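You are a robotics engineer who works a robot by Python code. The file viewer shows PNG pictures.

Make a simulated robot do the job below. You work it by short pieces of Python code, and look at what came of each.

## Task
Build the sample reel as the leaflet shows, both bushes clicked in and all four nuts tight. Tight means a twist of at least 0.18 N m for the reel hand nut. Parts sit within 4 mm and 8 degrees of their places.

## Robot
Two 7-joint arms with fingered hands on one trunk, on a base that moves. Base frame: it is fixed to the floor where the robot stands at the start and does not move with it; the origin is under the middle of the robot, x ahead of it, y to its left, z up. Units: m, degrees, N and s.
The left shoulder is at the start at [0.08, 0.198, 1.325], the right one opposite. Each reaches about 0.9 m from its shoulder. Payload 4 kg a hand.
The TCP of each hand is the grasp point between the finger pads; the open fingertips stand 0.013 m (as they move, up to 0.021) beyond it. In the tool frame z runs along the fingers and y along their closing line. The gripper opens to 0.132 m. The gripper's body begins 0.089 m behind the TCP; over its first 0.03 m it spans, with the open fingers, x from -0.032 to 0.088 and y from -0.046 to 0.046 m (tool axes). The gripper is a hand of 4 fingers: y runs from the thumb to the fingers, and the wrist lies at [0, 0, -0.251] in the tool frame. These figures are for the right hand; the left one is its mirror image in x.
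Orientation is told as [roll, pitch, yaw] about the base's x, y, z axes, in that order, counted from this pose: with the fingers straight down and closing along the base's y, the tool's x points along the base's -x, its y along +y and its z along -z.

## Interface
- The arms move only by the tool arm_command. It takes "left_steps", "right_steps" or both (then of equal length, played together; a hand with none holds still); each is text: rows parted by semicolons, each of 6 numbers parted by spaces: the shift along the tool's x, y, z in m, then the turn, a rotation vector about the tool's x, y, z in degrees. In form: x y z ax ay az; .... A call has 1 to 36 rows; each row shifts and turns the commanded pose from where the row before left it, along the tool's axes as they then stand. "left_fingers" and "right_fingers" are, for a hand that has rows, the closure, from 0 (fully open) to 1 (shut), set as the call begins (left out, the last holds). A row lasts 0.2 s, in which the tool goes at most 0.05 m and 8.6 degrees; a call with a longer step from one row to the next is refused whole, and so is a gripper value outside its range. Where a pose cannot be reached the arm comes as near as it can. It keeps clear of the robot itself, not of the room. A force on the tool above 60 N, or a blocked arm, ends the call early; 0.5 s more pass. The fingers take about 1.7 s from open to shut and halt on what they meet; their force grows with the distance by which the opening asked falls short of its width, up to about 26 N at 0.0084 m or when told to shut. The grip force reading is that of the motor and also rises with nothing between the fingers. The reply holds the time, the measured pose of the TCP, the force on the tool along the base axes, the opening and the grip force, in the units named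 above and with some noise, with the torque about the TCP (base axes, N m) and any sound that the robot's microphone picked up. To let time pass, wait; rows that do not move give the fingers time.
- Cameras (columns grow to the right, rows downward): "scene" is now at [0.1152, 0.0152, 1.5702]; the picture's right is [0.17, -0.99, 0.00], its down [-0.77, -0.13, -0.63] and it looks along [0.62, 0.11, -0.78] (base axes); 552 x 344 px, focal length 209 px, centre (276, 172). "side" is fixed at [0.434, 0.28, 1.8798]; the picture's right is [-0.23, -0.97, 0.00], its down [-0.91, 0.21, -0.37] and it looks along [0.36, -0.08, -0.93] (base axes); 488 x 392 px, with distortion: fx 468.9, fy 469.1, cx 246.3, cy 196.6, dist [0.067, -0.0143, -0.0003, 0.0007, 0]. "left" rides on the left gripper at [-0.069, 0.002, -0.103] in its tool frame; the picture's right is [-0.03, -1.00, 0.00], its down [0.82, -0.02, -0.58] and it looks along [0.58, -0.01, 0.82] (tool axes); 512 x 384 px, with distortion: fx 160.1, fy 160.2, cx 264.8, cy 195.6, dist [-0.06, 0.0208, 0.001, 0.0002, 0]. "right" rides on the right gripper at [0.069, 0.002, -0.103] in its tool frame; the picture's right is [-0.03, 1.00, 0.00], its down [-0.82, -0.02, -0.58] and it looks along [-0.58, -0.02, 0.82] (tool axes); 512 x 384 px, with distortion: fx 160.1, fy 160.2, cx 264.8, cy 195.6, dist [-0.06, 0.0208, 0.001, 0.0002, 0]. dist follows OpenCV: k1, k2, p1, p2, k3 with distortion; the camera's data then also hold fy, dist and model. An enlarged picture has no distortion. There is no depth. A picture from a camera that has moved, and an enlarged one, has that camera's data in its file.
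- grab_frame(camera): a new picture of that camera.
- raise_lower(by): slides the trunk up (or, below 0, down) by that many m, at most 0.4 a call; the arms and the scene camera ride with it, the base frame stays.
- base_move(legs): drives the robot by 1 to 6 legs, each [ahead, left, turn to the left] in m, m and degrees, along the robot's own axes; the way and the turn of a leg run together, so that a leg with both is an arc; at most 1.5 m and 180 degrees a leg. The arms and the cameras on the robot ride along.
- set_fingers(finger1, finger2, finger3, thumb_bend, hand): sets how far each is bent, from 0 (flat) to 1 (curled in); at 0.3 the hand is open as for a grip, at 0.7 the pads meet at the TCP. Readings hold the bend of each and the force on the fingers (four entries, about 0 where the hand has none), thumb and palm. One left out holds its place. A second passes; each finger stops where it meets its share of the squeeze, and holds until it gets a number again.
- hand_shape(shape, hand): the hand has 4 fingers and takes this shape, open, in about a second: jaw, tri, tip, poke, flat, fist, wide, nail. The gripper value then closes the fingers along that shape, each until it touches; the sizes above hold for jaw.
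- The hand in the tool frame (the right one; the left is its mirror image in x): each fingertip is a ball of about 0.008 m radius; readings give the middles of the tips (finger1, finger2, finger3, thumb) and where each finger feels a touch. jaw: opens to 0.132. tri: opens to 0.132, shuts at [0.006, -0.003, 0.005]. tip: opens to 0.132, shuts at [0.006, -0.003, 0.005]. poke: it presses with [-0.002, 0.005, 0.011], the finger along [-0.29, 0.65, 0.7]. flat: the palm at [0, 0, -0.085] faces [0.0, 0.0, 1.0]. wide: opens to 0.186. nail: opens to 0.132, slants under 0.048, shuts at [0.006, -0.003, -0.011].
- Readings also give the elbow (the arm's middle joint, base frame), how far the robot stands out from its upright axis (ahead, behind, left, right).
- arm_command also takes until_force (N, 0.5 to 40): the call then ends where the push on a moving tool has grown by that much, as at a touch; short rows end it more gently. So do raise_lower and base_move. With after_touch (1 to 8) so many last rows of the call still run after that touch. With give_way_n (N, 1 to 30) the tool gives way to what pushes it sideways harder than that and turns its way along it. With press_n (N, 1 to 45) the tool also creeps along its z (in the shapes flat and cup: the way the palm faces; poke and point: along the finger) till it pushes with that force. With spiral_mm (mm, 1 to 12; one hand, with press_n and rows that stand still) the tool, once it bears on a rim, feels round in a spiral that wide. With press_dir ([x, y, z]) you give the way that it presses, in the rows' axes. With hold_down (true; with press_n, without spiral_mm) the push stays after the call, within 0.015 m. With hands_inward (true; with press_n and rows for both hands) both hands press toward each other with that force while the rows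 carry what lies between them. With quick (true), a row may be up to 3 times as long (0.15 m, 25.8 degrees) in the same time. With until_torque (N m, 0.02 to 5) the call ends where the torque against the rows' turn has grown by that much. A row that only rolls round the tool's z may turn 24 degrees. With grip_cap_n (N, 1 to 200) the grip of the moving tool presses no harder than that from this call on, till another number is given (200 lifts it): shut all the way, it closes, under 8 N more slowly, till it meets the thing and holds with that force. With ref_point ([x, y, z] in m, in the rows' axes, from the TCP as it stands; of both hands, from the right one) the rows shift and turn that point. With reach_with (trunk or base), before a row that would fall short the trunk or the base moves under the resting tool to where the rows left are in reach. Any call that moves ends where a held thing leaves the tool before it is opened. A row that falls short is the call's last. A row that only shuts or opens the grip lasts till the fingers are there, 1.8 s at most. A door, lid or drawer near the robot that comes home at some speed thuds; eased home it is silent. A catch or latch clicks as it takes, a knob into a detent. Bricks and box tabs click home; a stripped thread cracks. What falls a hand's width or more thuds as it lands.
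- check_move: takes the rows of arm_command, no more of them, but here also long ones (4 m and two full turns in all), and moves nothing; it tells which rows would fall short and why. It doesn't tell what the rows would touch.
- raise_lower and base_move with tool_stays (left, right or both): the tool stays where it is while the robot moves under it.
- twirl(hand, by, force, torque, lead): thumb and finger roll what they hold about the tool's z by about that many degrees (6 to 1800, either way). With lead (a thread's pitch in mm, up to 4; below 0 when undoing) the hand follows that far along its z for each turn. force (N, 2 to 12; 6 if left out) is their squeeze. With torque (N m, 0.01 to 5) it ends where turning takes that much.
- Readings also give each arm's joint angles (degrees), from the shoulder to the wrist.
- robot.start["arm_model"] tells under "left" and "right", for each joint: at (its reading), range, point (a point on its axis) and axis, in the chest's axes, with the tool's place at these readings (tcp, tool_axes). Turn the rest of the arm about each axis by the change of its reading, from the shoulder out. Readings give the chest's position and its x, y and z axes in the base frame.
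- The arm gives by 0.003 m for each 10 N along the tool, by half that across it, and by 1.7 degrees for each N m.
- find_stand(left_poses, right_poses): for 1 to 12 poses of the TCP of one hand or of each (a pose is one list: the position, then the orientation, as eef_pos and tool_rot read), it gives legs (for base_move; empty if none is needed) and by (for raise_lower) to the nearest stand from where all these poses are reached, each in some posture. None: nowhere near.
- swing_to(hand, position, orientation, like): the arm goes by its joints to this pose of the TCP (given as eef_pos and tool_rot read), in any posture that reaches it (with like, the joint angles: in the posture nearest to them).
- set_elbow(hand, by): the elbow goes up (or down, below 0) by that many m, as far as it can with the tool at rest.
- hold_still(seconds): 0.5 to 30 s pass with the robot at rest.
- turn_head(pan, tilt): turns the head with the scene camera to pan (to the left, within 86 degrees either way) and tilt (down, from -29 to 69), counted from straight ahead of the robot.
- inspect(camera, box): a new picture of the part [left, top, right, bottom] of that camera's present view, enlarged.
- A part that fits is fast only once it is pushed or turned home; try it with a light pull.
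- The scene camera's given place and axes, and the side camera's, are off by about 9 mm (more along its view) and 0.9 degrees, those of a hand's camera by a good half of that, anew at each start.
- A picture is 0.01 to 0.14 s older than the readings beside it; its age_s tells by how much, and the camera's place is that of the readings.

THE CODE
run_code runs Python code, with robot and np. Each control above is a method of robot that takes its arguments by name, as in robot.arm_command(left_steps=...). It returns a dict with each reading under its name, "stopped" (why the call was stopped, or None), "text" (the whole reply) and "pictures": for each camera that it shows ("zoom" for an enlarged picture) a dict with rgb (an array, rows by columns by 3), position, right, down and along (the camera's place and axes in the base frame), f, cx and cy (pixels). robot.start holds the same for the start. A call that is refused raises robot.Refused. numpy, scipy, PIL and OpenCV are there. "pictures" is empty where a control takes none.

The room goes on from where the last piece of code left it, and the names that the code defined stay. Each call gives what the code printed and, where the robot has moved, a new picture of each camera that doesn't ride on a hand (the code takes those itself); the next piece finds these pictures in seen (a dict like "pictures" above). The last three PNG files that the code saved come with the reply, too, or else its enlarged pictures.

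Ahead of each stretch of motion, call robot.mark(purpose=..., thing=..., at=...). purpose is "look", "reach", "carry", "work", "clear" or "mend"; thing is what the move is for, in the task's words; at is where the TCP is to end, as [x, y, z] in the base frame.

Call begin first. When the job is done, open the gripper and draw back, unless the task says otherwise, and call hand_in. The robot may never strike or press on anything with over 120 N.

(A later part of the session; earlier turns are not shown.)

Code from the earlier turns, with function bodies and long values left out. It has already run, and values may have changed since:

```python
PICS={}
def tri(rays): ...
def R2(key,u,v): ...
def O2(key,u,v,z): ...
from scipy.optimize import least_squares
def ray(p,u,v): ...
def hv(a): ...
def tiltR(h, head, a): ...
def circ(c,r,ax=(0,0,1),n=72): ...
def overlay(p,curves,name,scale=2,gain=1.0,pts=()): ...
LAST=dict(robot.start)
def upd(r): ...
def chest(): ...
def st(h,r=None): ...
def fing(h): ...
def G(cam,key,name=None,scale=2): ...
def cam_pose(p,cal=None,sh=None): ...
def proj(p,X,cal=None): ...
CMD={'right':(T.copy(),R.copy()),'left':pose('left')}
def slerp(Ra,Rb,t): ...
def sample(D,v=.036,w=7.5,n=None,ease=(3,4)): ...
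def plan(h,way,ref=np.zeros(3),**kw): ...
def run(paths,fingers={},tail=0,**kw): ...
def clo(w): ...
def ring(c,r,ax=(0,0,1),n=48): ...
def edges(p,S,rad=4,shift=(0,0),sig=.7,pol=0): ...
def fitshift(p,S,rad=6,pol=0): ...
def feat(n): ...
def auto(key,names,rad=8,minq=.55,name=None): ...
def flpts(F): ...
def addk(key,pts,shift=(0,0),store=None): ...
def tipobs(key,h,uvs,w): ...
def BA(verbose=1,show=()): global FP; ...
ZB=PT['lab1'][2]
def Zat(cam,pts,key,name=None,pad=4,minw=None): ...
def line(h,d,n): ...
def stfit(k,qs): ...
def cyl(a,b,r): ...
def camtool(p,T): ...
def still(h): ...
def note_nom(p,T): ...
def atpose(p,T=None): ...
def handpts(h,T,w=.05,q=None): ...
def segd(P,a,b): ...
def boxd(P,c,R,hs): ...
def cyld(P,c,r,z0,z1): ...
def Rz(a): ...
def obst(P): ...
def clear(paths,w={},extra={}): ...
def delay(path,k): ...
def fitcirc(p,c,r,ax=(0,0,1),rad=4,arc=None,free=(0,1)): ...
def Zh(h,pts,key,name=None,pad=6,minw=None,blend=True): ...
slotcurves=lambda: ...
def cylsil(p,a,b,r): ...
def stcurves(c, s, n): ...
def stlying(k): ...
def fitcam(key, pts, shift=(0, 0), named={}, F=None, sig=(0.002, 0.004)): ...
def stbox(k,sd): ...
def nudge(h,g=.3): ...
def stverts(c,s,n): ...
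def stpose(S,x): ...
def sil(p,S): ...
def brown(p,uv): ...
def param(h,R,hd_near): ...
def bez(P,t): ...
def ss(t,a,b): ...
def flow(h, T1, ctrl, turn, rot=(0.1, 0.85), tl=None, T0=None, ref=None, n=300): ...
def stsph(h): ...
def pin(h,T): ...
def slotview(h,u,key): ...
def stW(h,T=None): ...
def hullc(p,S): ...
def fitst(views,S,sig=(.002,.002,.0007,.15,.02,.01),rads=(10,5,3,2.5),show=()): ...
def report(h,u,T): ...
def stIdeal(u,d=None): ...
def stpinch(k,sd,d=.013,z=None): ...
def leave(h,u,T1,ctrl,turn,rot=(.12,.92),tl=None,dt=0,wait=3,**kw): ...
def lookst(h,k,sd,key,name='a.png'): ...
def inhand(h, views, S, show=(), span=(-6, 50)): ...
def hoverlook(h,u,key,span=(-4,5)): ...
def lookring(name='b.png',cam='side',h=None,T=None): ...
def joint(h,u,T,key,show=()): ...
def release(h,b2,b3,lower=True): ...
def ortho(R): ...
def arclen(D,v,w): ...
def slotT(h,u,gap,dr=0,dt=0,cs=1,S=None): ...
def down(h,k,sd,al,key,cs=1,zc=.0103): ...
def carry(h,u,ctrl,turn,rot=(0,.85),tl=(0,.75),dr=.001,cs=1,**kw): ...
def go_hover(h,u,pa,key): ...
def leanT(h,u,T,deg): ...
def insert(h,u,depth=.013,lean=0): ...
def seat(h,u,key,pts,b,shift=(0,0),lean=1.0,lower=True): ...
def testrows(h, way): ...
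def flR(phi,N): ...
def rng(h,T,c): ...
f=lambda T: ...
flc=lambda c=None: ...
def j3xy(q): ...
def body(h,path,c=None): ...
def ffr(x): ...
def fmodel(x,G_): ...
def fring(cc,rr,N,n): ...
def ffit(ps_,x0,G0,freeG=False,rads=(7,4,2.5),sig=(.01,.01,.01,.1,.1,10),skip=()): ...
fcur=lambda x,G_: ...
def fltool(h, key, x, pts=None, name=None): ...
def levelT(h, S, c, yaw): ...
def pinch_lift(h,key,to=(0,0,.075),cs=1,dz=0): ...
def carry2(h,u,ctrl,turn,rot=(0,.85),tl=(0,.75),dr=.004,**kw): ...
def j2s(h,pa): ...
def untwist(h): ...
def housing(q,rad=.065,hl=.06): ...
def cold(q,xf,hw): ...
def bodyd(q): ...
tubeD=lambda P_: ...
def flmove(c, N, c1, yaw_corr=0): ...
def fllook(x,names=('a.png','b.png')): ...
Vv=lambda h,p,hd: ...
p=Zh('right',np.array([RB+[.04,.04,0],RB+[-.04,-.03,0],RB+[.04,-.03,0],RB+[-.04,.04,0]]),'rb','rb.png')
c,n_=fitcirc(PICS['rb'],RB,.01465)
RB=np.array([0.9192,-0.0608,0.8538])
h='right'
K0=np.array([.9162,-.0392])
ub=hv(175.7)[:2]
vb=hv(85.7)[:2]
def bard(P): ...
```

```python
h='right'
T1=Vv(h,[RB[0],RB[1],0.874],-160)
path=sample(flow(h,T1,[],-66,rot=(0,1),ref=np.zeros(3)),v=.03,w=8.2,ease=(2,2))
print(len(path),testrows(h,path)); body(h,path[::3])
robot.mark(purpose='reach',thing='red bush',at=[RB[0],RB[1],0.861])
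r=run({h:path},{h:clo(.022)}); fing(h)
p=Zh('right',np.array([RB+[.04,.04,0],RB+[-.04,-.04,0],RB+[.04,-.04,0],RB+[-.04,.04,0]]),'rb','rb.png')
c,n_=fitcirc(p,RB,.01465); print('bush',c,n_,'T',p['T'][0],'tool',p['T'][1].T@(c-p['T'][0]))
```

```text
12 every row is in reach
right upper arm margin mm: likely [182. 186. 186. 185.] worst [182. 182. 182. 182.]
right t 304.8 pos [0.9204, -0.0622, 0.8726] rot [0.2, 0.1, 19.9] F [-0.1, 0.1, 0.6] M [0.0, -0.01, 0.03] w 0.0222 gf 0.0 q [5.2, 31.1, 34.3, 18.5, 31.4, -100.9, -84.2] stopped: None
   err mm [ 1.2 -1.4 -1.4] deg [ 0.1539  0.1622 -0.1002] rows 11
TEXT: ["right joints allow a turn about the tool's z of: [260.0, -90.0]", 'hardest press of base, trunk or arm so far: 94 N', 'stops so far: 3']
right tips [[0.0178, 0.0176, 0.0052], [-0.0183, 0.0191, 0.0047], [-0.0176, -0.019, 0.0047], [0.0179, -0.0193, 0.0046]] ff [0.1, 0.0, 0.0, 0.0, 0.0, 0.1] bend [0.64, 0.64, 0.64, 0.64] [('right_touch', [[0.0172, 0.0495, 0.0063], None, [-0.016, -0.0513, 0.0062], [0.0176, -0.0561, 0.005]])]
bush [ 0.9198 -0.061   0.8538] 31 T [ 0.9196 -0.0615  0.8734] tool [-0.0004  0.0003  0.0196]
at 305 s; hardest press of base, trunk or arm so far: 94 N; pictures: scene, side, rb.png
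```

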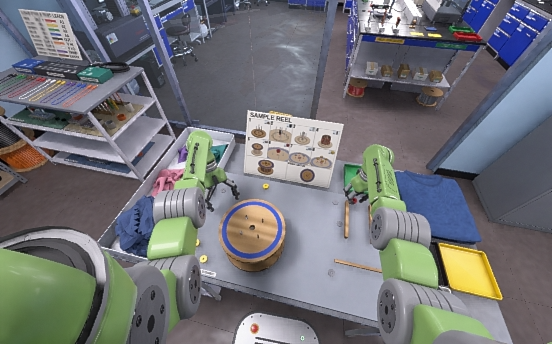

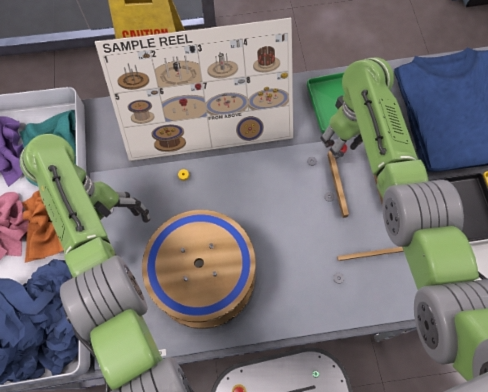

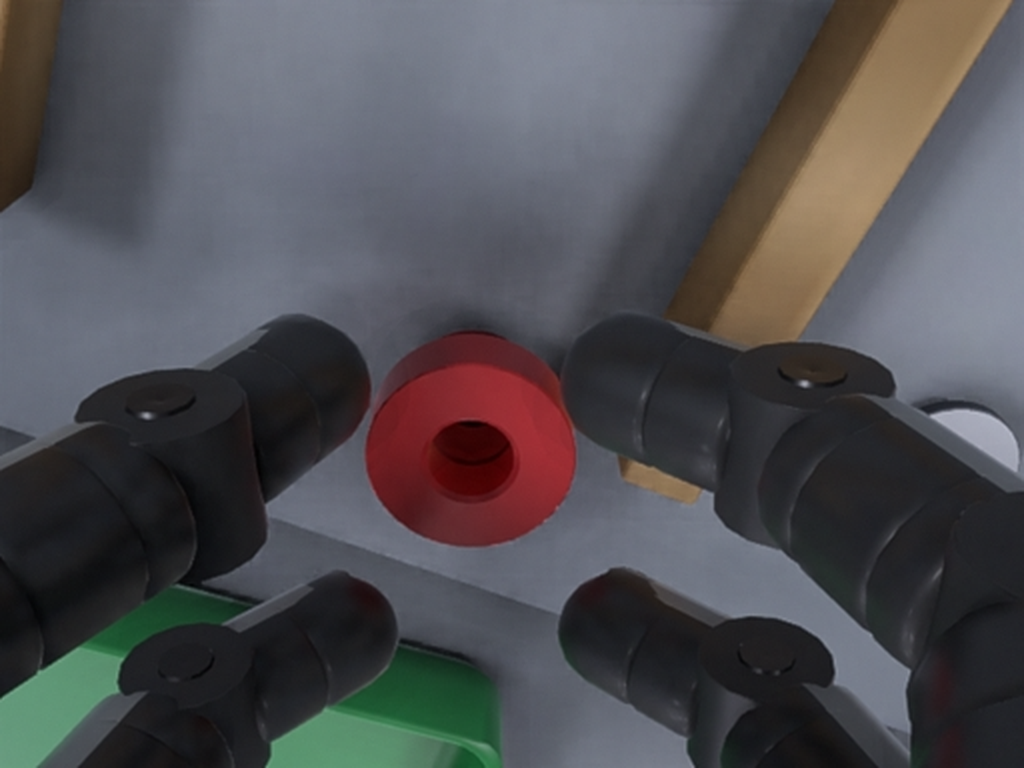

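```python
def tipcurves(p,h,tips=None):
    T=p['T']; tips=np.array(LAST[h+'_fingertips']) if tips is None else np.array(tips); o=cam_pose(p)[0]
    return [circ(T[0]+T[1]@t,.008,T[0]+T[1]@t-o) for t in tips]
R_=CMD[h][1]
path=plan(h,[(CMD[h][0]+R_@[-.0003,.0003,.0128],R_)],v=.008,ease=(1,2))
r=run({h:path})
p=Zh('right',np.array([RB+[.03,.03,0],RB+[-.03,-.03,0],RB+[.03,-.03,0],RB+[-.03,.03,0]]),'rb')
c,n_=fitcirc(p,RB,.01465); print('bush',c,n_,'T',p['T'][0],'tool',p['T'][1].T@(c-p['T'][0]))
c3,n_=fitcirc(p,c,.01465,free=(0,1,2)); print('bush3',c3,n_,'tool',p['T'][1].T@(c3-p['T'][0]))
overlay(p,tipcurves(p,h,[[sx*.018,sy*.019,.005] for sx in(1,-1) for sy in(1,-1)])+[circ(c,.01465)],'rb.png',gain=1.4)
```

```text
right t 305.8 pos [0.9218, -0.0616, 0.8606] rot [0.2, 0.1, 20.1] F [0.9, -0.2, 0.0] M [-0.02, -0.01, 0.03] w 0.0222 gf 0.0 q [5.2, 33.6, 30.1, 17.9, 30.1, -97.9, -85.7] stopped: None
   err mm [ 2.4207 -1.1845 -0.6   ] deg [0.1536 0.1625 0.0998] rows 4
TEXT: ["right joints allow a turn about the tool's z of: [260.0, -90.0]", 'hardest press of base, trunk or arm so far: 94 N', 'stops so far: 3']
bush [ 0.9196 -0.0612  0.8538] 26 T [ 0.9208 -0.0609  0.8612] tool [0.0012 0.0001 0.0074]
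bush3 [ 0.9218 -0.0607  0.8509] 52 tool [-0.001  -0.0002  0.0102]
at 306 s; hardest press of base, trunk or arm so far: 94 N; pictures: scene, side, rb.png
```

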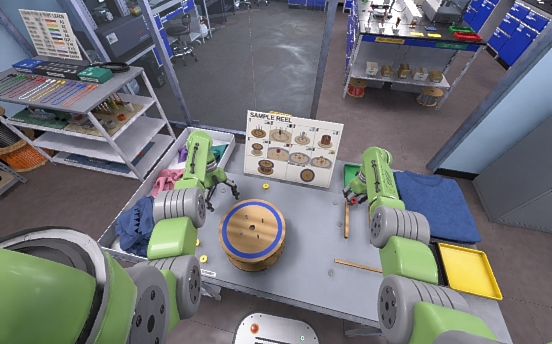

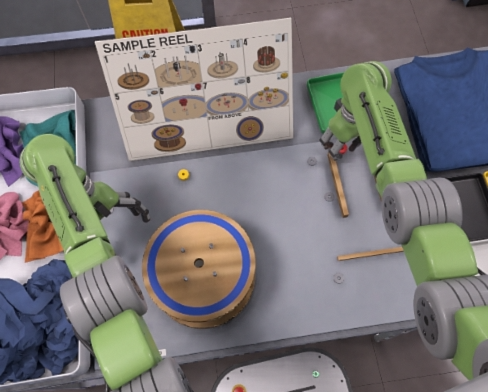

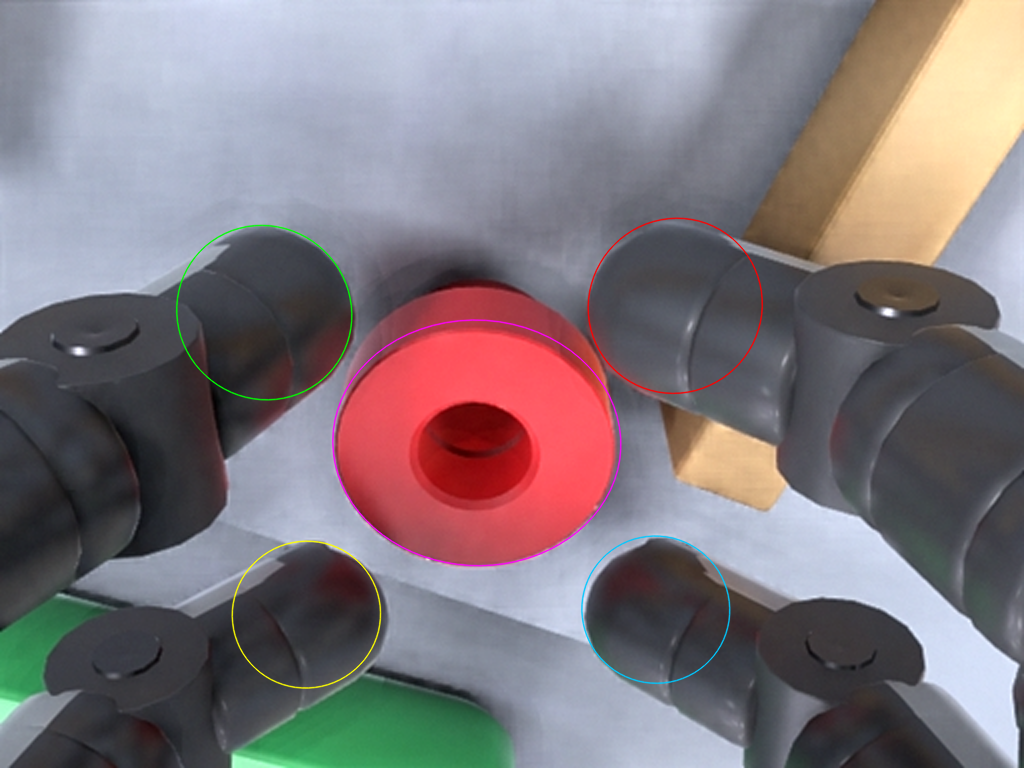

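```python
R_=CMD[h][1]
path=[CMD[h],(CMD[h][0]+R_@[.0005,0,.0007],R_)]
r=run({h:path},{h:1.0},tail=3,grip_cap_n=14); fing(h)
def fitc3(p,c,r,rad=5,arc=None,free=(0,1),fr=True):
    c=np.array(c,float)
    for it in range(5):
        S=ring(c,r,(0,0,1),72)
        if arc is not None: S=S[arc(S[:,0]-c)]
        e,n,ok,gm=edges(p,S,rad if it==0 else 2.5); B=np.eye(3)[list(free)]; U=(S[:,0]-c)/r; k=len(free)
        s=least_squares(lambda x:((proj(p,S[:,0]+x[:k]@B+(x[k]*U if fr else 0))-e)*n).sum(1)[ok],np.zeros(k+1),loss='cauchy',f_scale=.5,x_scale=1e-3); c=c+s.x[:k]@B; r+=s.x[k]*fr
    return c,r,int((np.abs(s.fun)<.7).sum())
p0=PICS['rb']; print('before',fitc3(p0,[.920,-.0613,.854],.0143))
p=Zh('right',np.array([RB+[.03,.03,0],RB+[-.03,-.03,0],RB+[.03,-.03,0],RB+[-.03,.03,0]]),'rb1')
c,r_,n_=fitc3(p,[.920,-.0613,.854],.0143); print(c,r_,n_,'tool',p['T'][1].T@(c-p['T'][0]))
overlay(p,tipcurves(p,h)+[circ(c,r_)],'rb.png',gain=1.2)
```

```text
right t 307.4 pos [0.9194, -0.0612, 0.8586] rot [0.2, 0.1, 20.1] F [0.7, -0.2, 0.6] M [0.0, -0.01, 0.01] w 0.0018 gf 9.3 q [5.2, 33.0, 30.5, 18.1, 30.1, -98.0, -85.7] stopped: None
   err mm [ 0.4905 -0.6135 -1.9   ] deg [0.1536 0.1625 0.0998] rows 4
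TEXT: ["right joints allow a turn about the tool's z of: [260.0, -90.0]", 'hardest press of base, trunk or arm so far: 94 N', 'stops so far: 3']
right tips [[0.0182, 0.0072, 0.003], [-0.0178, 0.007, 0.0032], [-0.0183, -0.0048, 0.0037], [0.0187, -0.0049, 0.0034]] ff [0.1, 0.0, 0.0, 0.1, 0.1, 0.0] bend [0.71, 0.71, 0.72, 0.72] [('right_touch', [[0.0172, 0.0495, 0.0063], None, [-0.016, -0.0513, 0.0062], [0.0176, -0.0561, 0.005]])]
before (array([ 0.92  , -0.0613,  0.854 ]), np.float64(0.01420352877764439), 52)
[ 0.9204 -0.0613  0.854 ] 0.013824861251194283 15 tool [-0.0004 -0.0008  0.006 ]
at 307 s; hardest press of base, trunk or arm so far: 94 N; pictures: scene, side, rb.png
```

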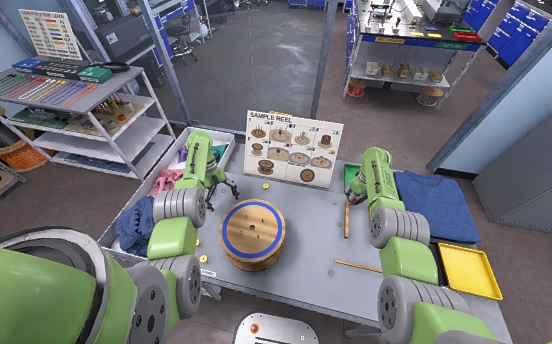

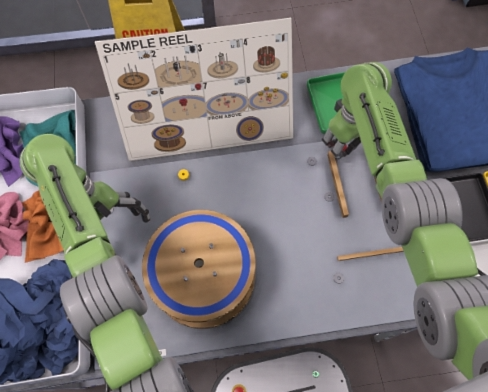

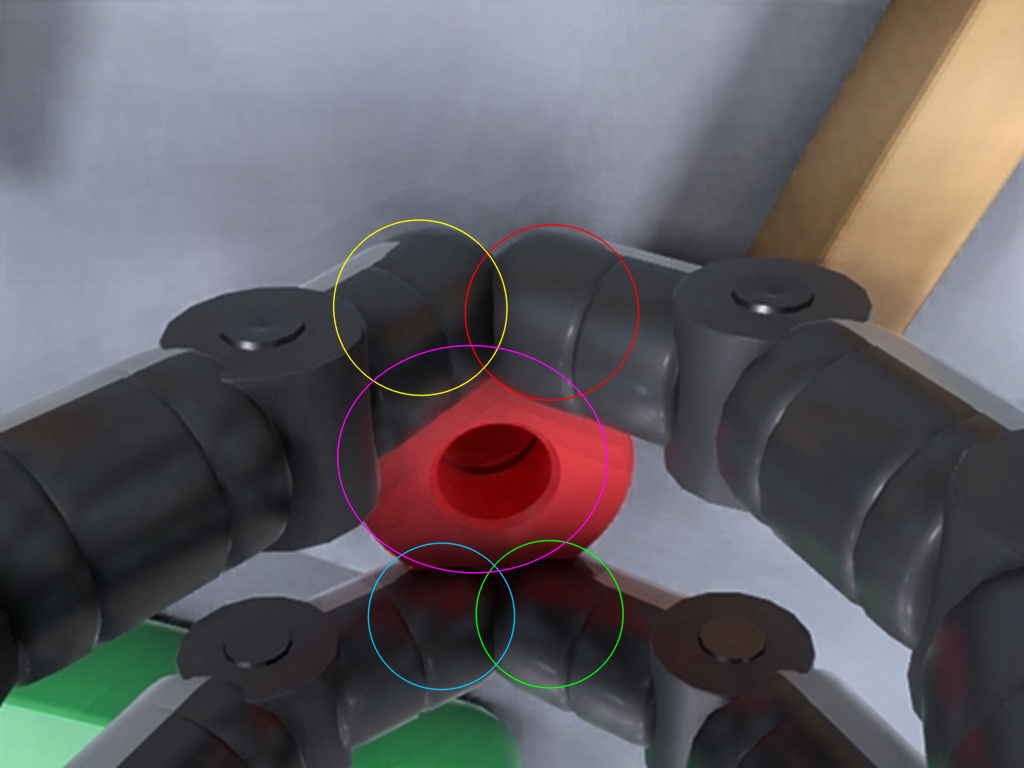

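```python
pts=np.array([RB+[.03,.03,.02],RB+[-.03,-.03,-.022],RB+[.03,-.03,.02],RB+[-.03,.03,-.022]])
Zat('side',pts,'sb','sb.png'); Zat('scene',pts,'cb','cb.png'); Zh('left',pts,'lb','lb.png')
print(LAST['right_touch'] if 'right_touch' in r else 'no touch key', [l for l in r['text'].split('\n') if l.startswith('right')])
```

```text
no touch key ['right_eef_pos: [0.9194, -0.0612, 0.8586]', 'right_tool_rot: [0.2, 0.1, 20.1]', 'right_contact_force: [0.7, -0.2, 0.6]', 'right_mean force: [0.1, 0.09, 0.29]', 'right_moment: [0.0, -0.01, 0.01]', 'right_grip_width: 0.0018', 'right_gripper_force: 9.3', 'right_shape: tip', 'right_bend: [0.71, 0.71, 0.72, 0.72]', 'right_finger forces: [0.1, 0.0, 0.0, 0.1, 0.1, 0.0]', 'right_fingertips: [[0.0182, 0.0072, 0.003], [-0.0178, 0.007, 0.0032], [-0.0183, -0.0048, 0.0037], [0.0187, -0.0049, 0.0034]]', 'right_joint angles: [5.2, 33.0, 30.5, 18.1, 30.1, -98.0, -85.7]', 'right_elbow: [0.6196, -0.0346, 1.1925]', "right joints allow a turn about the tool's z of: [260.0, -90.0]"]
at 307 s; hardest press of base, trunk or arm so far: 94 N; pictures: sb.png, cb.png, lb.png
```

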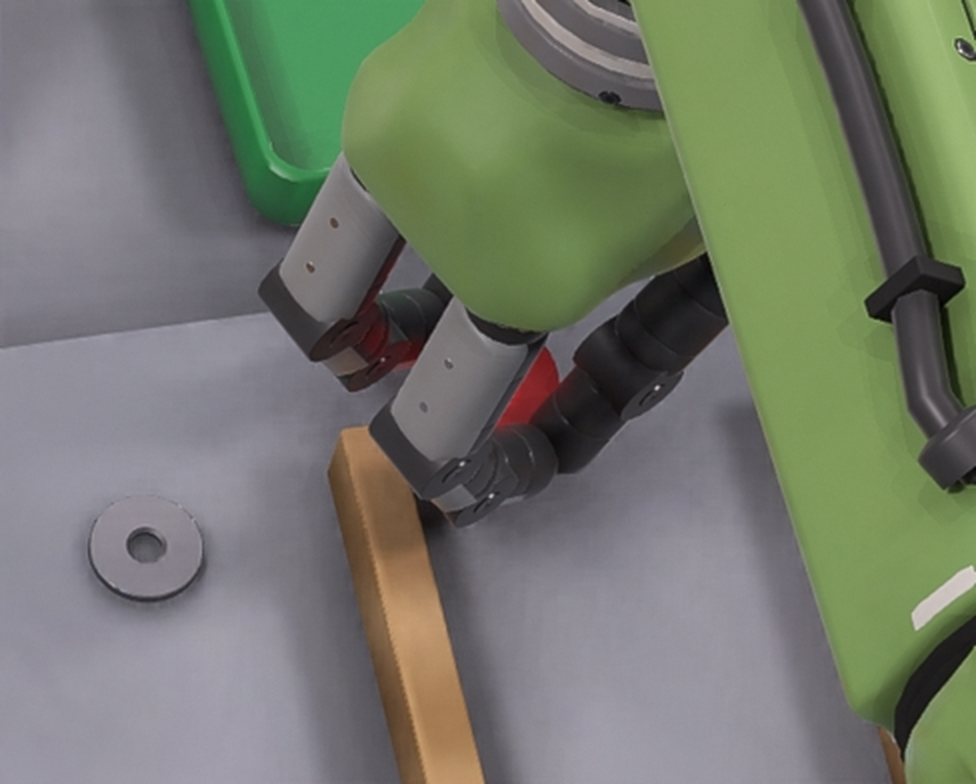

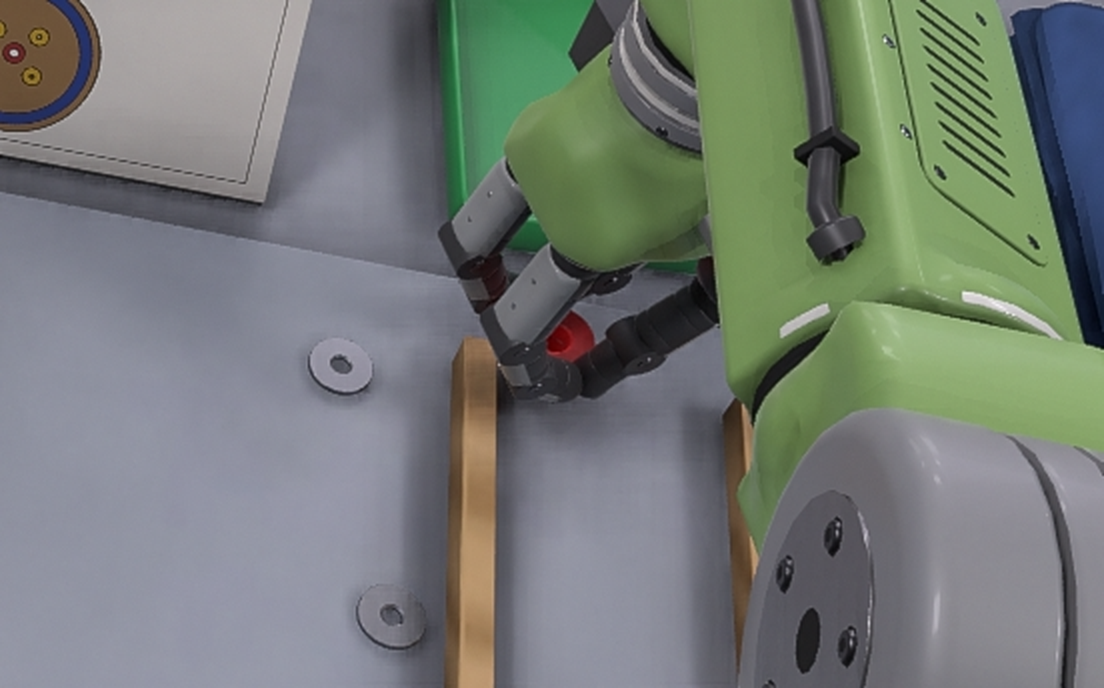

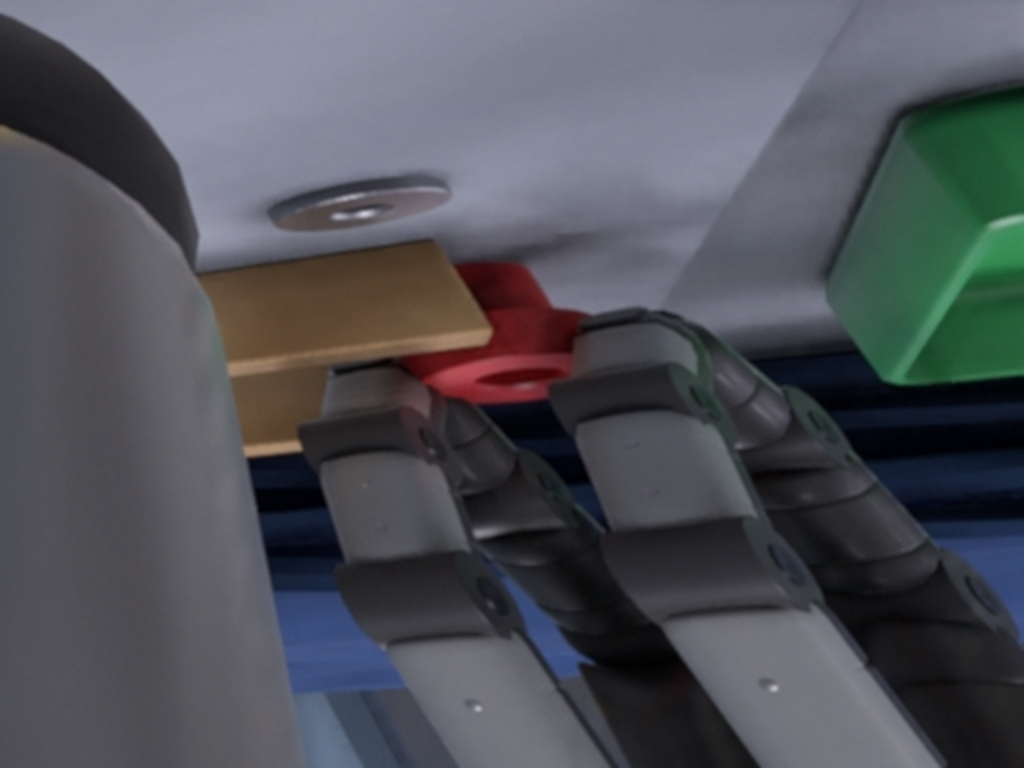

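```python
robot.mark(purpose='mend',thing='red bush',at=[0.920,-0.061,0.856])
T1=(CMD[h][0]+[0.0005,0,0],tiltR(h,-154,0))
path=[CMD[h]]+[(CMD[h][0]+(T1[0]-CMD[h][0])*t,slerp(CMD[h][1],T1[1],t)) for t in (0,.5,1)]
r=run({h:path},{h:clo(.020)}); fing(h)
p=Zh('right',np.array([RB+[.035,.035,0],RB+[-.035,-.03,0],RB+[.03,-.03,0],RB+[-.035,.035,0]]),'rb2')
for rr in (.0142,.01465):
    c,r_,n_=fitc3(p,[.921,-.0605,.8525],rr,rad=8,free=(0,1,2),fr=False); print(c,r_,n_,'tool',p['T'][1].T@(c-p['T'][0]))
overlay(p,tipcurves(p,h)+[circ(c,r_)],'rb.png',gain=1.2)
Zh('left',pts,'lb','lb.png');
```

```text
right t 309.1 pos [0.9204, -0.0623, 0.86] rot [0.1, 0.2, 26.3] F [-0.7, -0.3, 0.7] M [-0.03, -0.02, -0.01] w 0.0138 gf 3.4 q [5.2, 33.4, 29.8, 18.7, 30.2, -98.4, -91.6] stopped: None
   err mm [ 0.9905 -1.7135 -0.5   ] deg [0.0016 0.2236 0.2998] rows 3
TEXT: ["right joints allow a turn about the tool's z of: [260.0, -80.0]", 'hardest press of base, trunk or arm so far: 94 N', 'stops so far: 3']
right tips [[0.0181, 0.0053, 0.0006], [-0.0172, 0.0065, 0.0023], [-0.0185, -0.0083, 0.0019], [0.0184, -0.0083, 0.0023]] ff [1.5, 0.0, 0.0, 0.0, 2.2, 0.0] bend [0.72, 0.72, 0.71, 0.67] [('right_touch', [[0.0154, 0.0002, 0.0044], None, None, [0.0152, -0.0058, 0.0025]])]
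[ 0.9179 -0.062   0.8569] 0.0142 15 tool [0.0026 0.0007 0.0037]
[ 0.9199 -0.0611  0.8535] 0.01465 16 tool [0.0004 0.0006 0.007 ]
at 309 s; hardest press of base, trunk or arm so far: 94 N; pictures: scene, side, rb.png, lb.png
```

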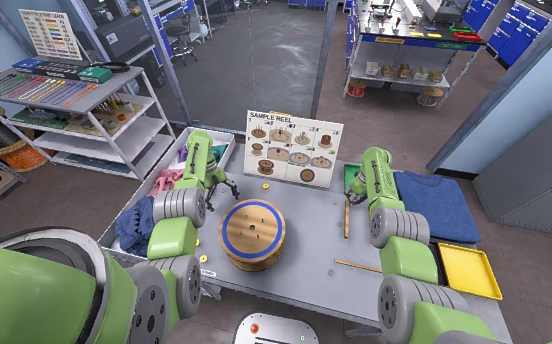

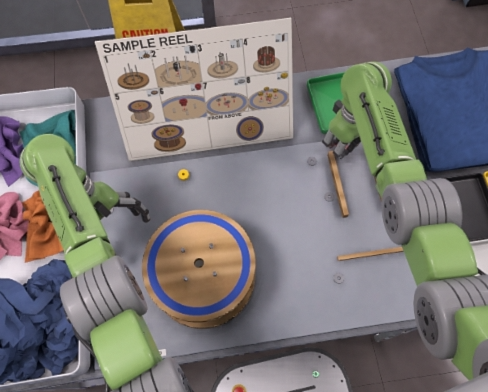

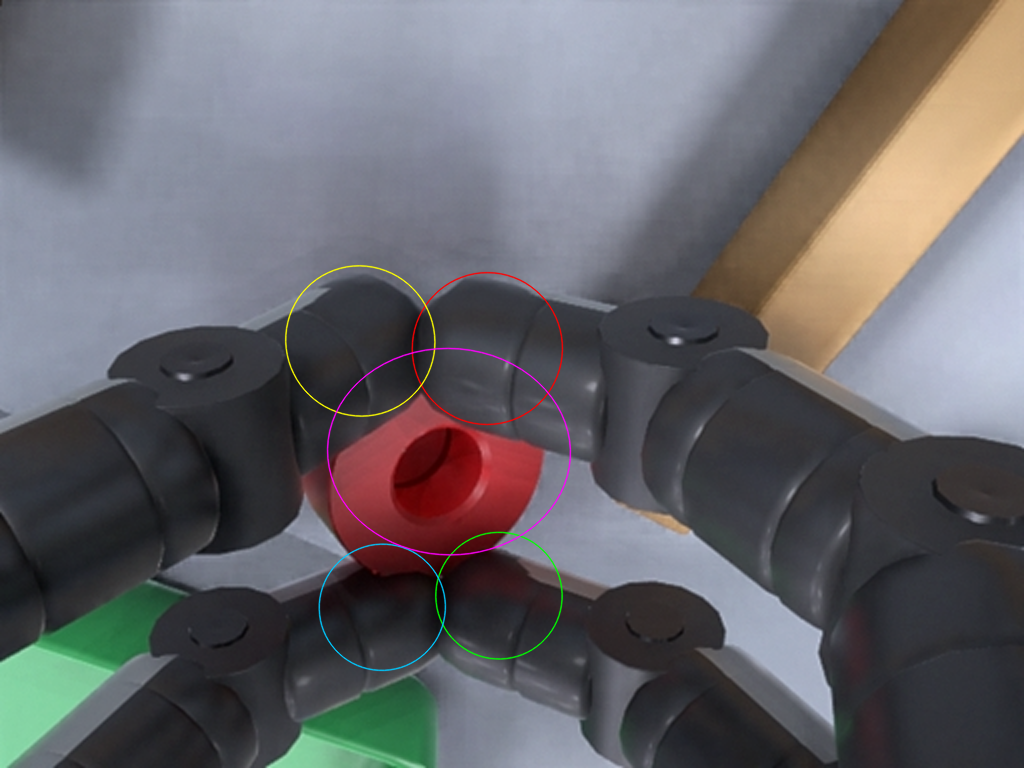

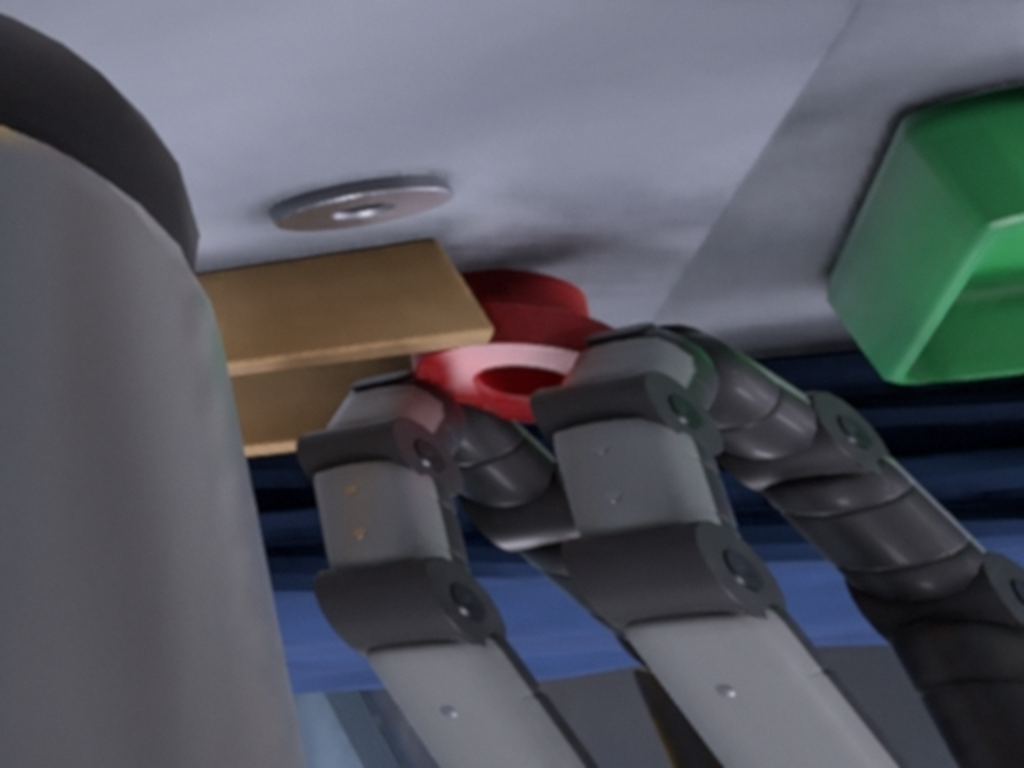

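```python
print(r['text'])
r=upd(robot.hold_still(seconds=0.5)); st(h); fing(h)
p=Zh('right',np.array([RB+[.035,.035,0],RB+[-.035,-.03,0],RB+[.03,-.03,0],RB+[-.035,.035,0]]),'rb2','rb.png')
```

```text
clock: 309.1
left_eef_pos: [0.799, 0.4807, 0.9017]
left_tool_rot: [-0.2, 25.0, 39.9]
left_contact_force: [-0.7, 0.4, -0.2]
left_moment: [-0.02, 0.03, 0.0]
left_grip_width: 0.0875
left_gripper_force: 0.0
left_shape: jaw
left_bend: [0.43, 0.43, 0.43, 0.44]
left_finger forces: [0.0, 0.0, 0.1, 0.0, 0.0, 0.0]
left_fingertips: [[-0.0182, 0.0516, 0.0055], [0.0178, 0.0528, 0.0047], [0.018, -0.0514, 0.0054], [-0.0179, -0.0525, 0.0046]]
left_joint angles: [18.0, 23.7, 47.0, 12.8, 60.3, -135.2, 163.6]
left_elbow: [0.5931, 0.4572, 1.1997]
right_eef_pos: [0.9204, -0.0623, 0.86]
right_tool_rot: [0.1, 0.2, 26.3]
right_contact_force: [-0.7, -0.3, 0.7]
right_moment: [-0.03, -0.02, -0.01]
right_grip_width: 0.0138
right_gripper_force: 3.4
right_shape: tip
right_bend: [0.72, 0.72, 0.71, 0.67]
right_finger forces: [1.5, 0.0, 0.0, 0.0, 2.2, 0.0]
right_fingertips: [[0.0181, 0.0053, 0.0006], [-0.0172, 0.0065, 0.0023], [-0.0185, -0.0083, 0.0019], [0.0184, -0.0083, 0.0023]]
right_touch: [[0.0154, 0.0002, 0.0044], -, -, [0.0152, -0.0058, 0.0025]]
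right_joint angles: [5.2, 33.4, 29.8, 18.7, 30.2, -98.4, -91.6]
right_elbow: [0.6233, -0.0356, 1.1924]
right joints allow a turn about the tool's z of: [260.0, -80.0]
trunk travel left (down, up): [-0.786, 0.054]
robot x, y, heading: [0.2812, 0.188, -0.1]
stands out: [0.693, 0.275, 0.428, 0.31]
chest position: [0.2906, 0.1881, 1.3758]
chest axes: [[1.0, -0.0037, -0.0034], [0.0037, 1.0, -0.0003], [0.0034, 0.0003, 1.0]]
head pan, tilt: [9.8, 51.0]
hardest press of base, trunk or arm so far: 94 N
stops so far: 3
right t 309.6 pos [0.9203, -0.0622, 0.8602] rot [0.2, 0.2, 26.2] F [0.2, 0.5, 0.7] M [0.01, -0.02, 0.0] w 0.0185 gf 1.0 q [5.2, 33.4, 29.8, 18.7, 30.2, -98.4, -91.6] stopped: None
right tips [[0.0184, 0.0144, 0.0043], [-0.0185, 0.0143, 0.0039], [-0.0178, -0.0132, 0.0045], [0.019, -0.0146, 0.0039]] ff [0.0, 0.1, 1.4, 0.1, 1.0, 0.1] bend [0.67, 0.67, 0.67, 0.64] [('right_touch', [None, None, [-0.0118, -0.0119, 0.0047], [0.0125, -0.0123, 0.0039]])]
at 310 s; hardest press of base, trunk or arm so far: 94 N; pictures: scene, side, rb.png
```

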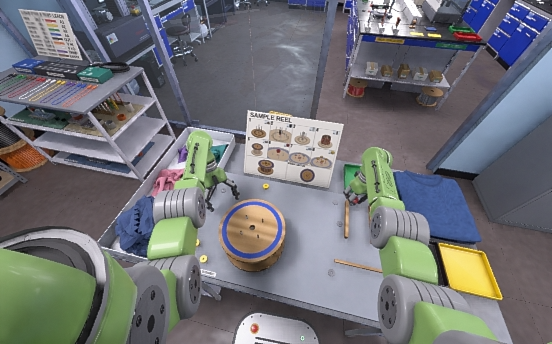

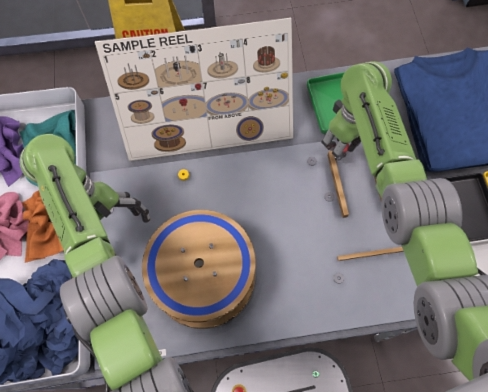

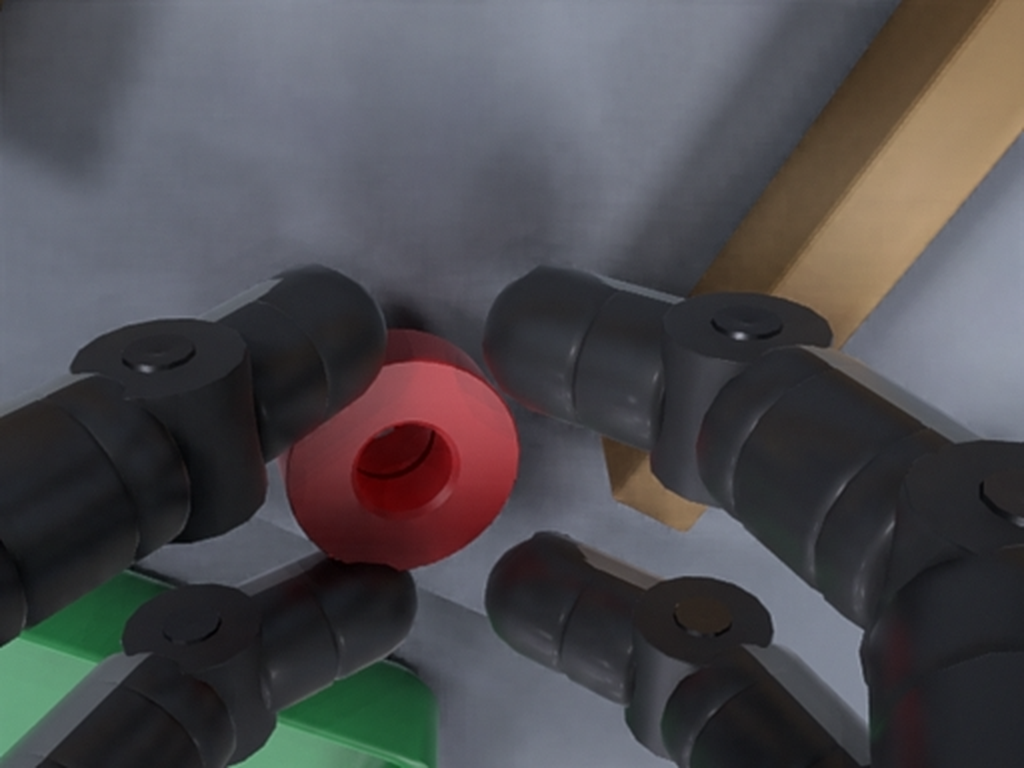

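```python
r=upd(robot.hold_still(seconds=0.5)); st(h); fing(h)
p=Zh('right',np.array([RB+[.035,.035,0],RB+[-.035,-.03,0],RB+[.03,-.03,0],RB+[-.035,.035,0]]),'rb2','rb.png')
Zh('left',pts,'lb','lb.png');
```

```text
right t 310.1 pos [0.9202, -0.0622, 0.8601] rot [0.2, 0.2, 26.2] F [0.0, 0.0, 0.6] M [-0.01, 0.01, 0.02] w 0.0192 gf 0.4 q [5.2, 33.3, 29.8, 18.7, 30.2, -98.4, -91.6] stopped: None
right tips [[0.0175, 0.0155, 0.0056], [-0.0176, 0.016, 0.0045], [-0.018, -0.0158, 0.0051], [0.0188, -0.0162, 0.0052]] ff [0.1, 0.0, 1.3, 0.0, 0.8, 0.0] bend [0.65, 0.65, 0.65, 0.64] [('right_touch', [None, None, [-0.0121, -0.0145, 0.0047], [0.0128, -0.0148, 0.0049]])]
at 310 s; hardest press of base, trunk or arm so far: 94 N; pictures: scene, side, rb.png, lb.png
```

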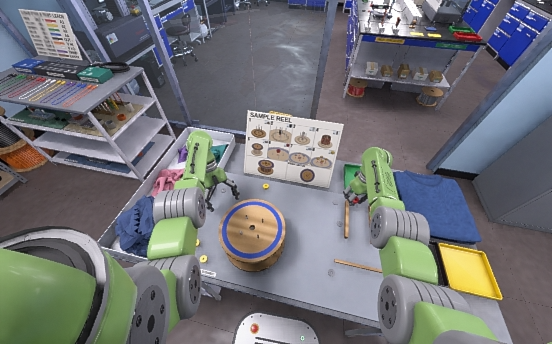

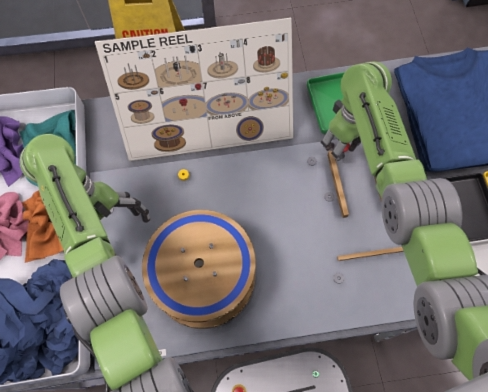

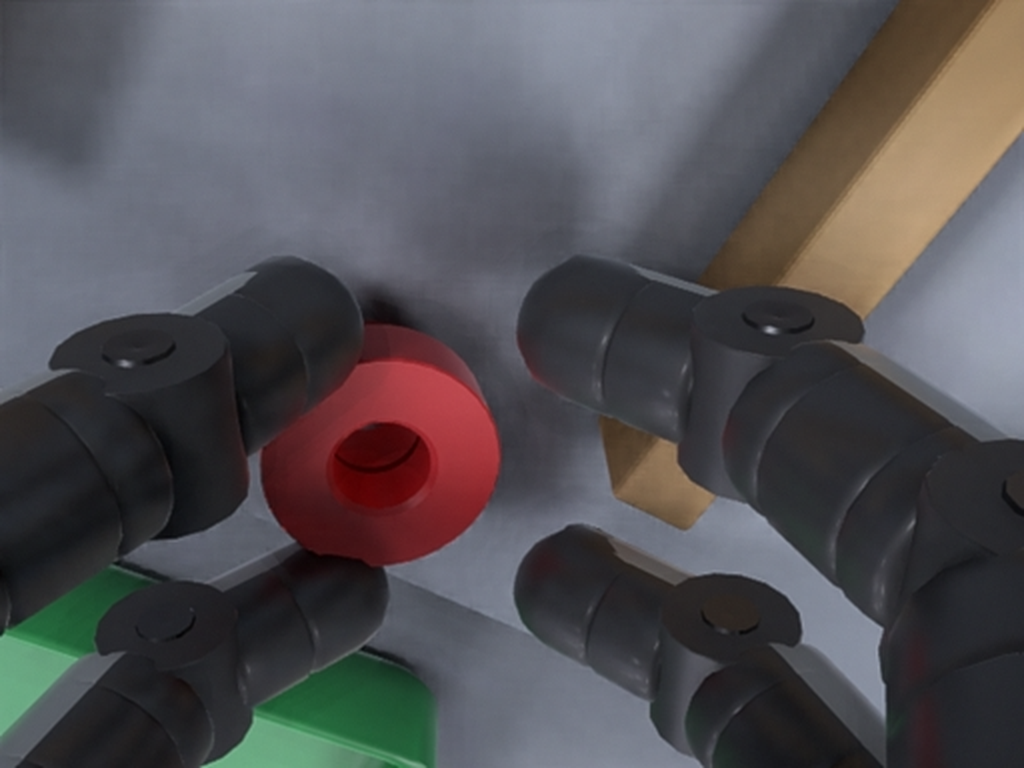

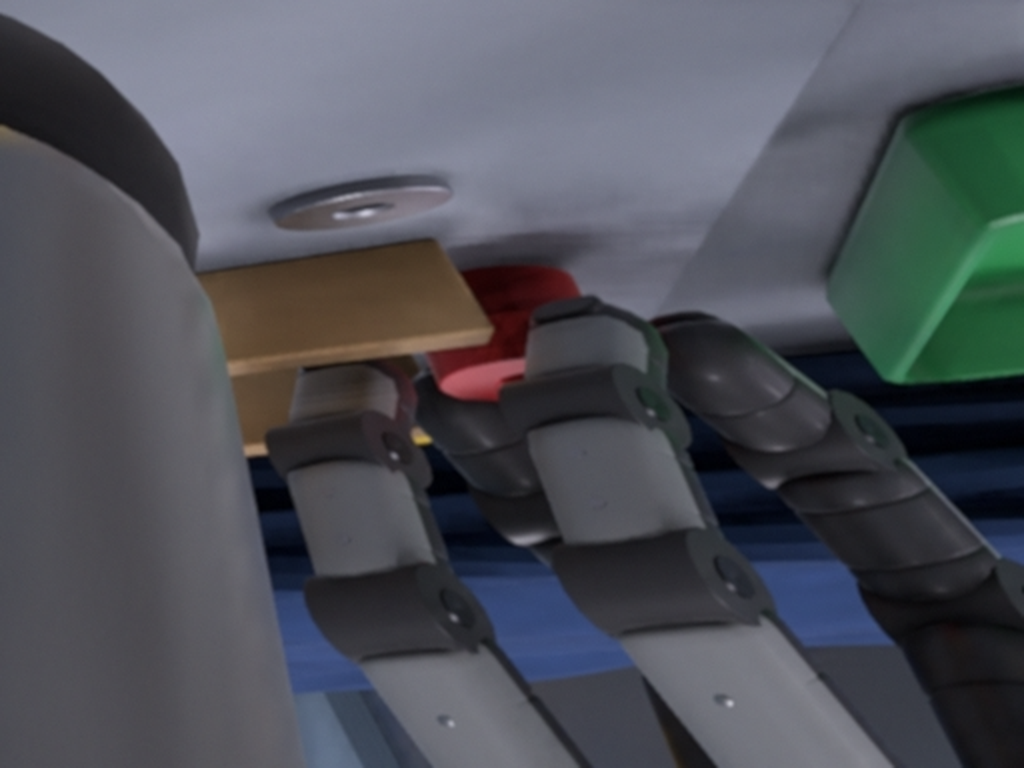

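```python
p=PICS['rb2']; T=p['T']
outer=[(499,450),(492,415),(470,388),(440,368),(400,359),(262,470),(270,505),(295,538),(340,560),(390,564),(440,548),(475,518),(494,485)]
inner=[(328,470),(340,440),(380,422),(420,432),(437,460),(425,495),(385,516),(345,505)]
def fitdisc(p,sets,x0,radii,free_r=False):
    def res(x):
        n=np.array([x[3],x[4],1.]); n/=np.linalg.norm(n); out=[]
        for k,(uv,r0) in enumerate(zip(sets,radii)):
            rr=r0 if k==0 else x[4+k]
            for u,v in uv:
                o,d=ray(p,u/2,v/2); X=o+d*((x[:3]-o)@n)/(d@n); out.append(np.linalg.norm(X-x[:3])-rr)
        return np.array(out)*1e3
    s=least_squares(res,np.r_[x0,0,0,radii[1:]],x_scale=[1e-3]*3+[.03]*2+[1e-3]*(len(radii)-1)); return s.x,np.abs(s.fun).max()
for R0 in (.0142,.01465):
    x,e=fitdisc(p,[outer,inner],[.923,-.069,.854],[R0,.0065]); print(R0,np.round(x,4),e,'tool',np.round(T[1].T@(x[:3]-T[0]),4),np.degrees(T[1].T@[x[3],x[4],1])[:2])
# board height and sizes from two hand-camera views
pa=PICS['r0']; G('right','r1','r1.png',2)
print([k for k in PICS][-40:])
```

```text
0.0142 [ 0.9237 -0.0676  0.8552 -0.1046  0.174   0.0066] 0.25501887175622895 tool [-0.0003 -0.007   0.0054] [ 1.1064 11.675 ]
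0.01465 [ 0.9259 -0.067   0.8518 -0.1046  0.174   0.0068] 0.26310045944813365 tool [-0.0025 -0.0074  0.0088] [ 1.1064 11.675 ]
['s8s', 's8e', 's8d', 's8l', 'flh9', 's8h', 's8hb', 's8hf', 's8hj', 's8hjs', 's7pre', 's7d', 's7l', 's7h', 's7hb', 's7hf', 's7hj', 's7hs', 'lfull', 'lbody', 'rods_s', 'rods_l', 'fs', 'fc_', 'fl_', 'fl2', 's7x', 'fl_l', 'flz', 'red_c', 'red_s', 'red_r', 'r0', 's0', 'rb', 'sb', 'rb1', 'cb', 'lb', 'rb2']
at 310 s; hardest press of base, trunk or arm so far: 94 N; pictures: r1.png
```

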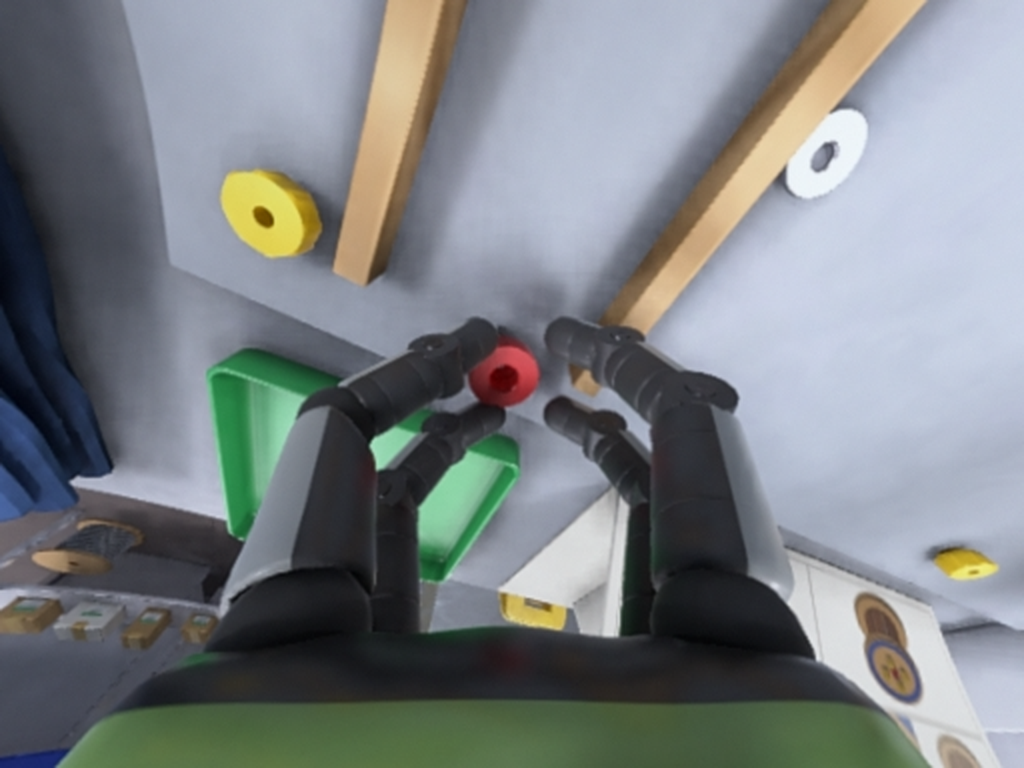

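```python
r=upd(robot.set_fingers(thumb_bend=0.52,hand='right')); st(h); fing(h)
p=Zh('right',np.array([RB+[.035,.035,0],RB+[-.035,-.04,0],RB+[.03,-.04,0],RB+[-.035,.035,0]]),'rb2','rb.png')
Zh('left',pts,'lb','lb.png');
```

```text
right t 311.1 pos [0.9202, -0.0623, 0.8599] rot [0.2, 0.2, 26.2] F [-0.6, 0.4, -0.5] M [-0.02, 0.01, -0.01] w 0.0388 gf 0.0 q [5.2, 33.4, 29.8, 18.7, 30.2, -98.4, -91.6] stopped: None
right tips [[0.0175, 0.0155, 0.0056], [-0.0185, 0.0171, 0.0044], [-0.0182, -0.0171, 0.0052], [0.0192, -0.0371, 0.0056]] ff [0.0, 0.0, 0.0, 0.0, 0.0, 0.0] bend [0.65, 0.65, 0.65, 0.51] [('right_touch', [None, None, [-0.0121, -0.0145, 0.0047], [0.0128, -0.0148, 0.0049]])]
Traceback (most recent call last):
  File "code195", line 3, in <module>
    p=Zh('right',np.array([RB+[.035,.035,0],RB+[-.035,-.04,0],RB+[.03,-.04,0],RB+[-.035,.035,0]]),'rb2','rb.png')
  File "code57", line 7, in Zh
    Tm=pose(h); Tc=CMD[h]; o,R=NOM[h]; R0_=np.array([p['right'],p['down'],p['along']]).T; U,_,Vt=np.linalg.svd(R0_); Rp=U@Vt@R.T; pp=p['position']-Rp@o
  File "code24", line 8, in pose
    def pose(h): return np.array(LAST[h+'_eef_pos'],float),rpy2R(LAST[h+'_tool_rot'])
                                                           ~~~~~^^^^^^^^^^^^^^^^^^^^^
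  File "code14", line 7, in rpy2R
    def rpy2R(a): return Rot.from_euler('xyz',a,degrees=True).as_matrix()@R0
                         ~~~~~~~~~~~~~~~~~~~~~~~~~~~~~~~~~~~~~~~~~~~~~~~~^~~
ValueError: matmul: Input operand 1 does not have enough dimensions (has 0, gufunc core with signature (n?,k),(k,m?)->(n?,m?) requires 1)
at 311 s; hardest press of base, trunk or arm so far: 94 N; pictures: scene, side, rb.png
```

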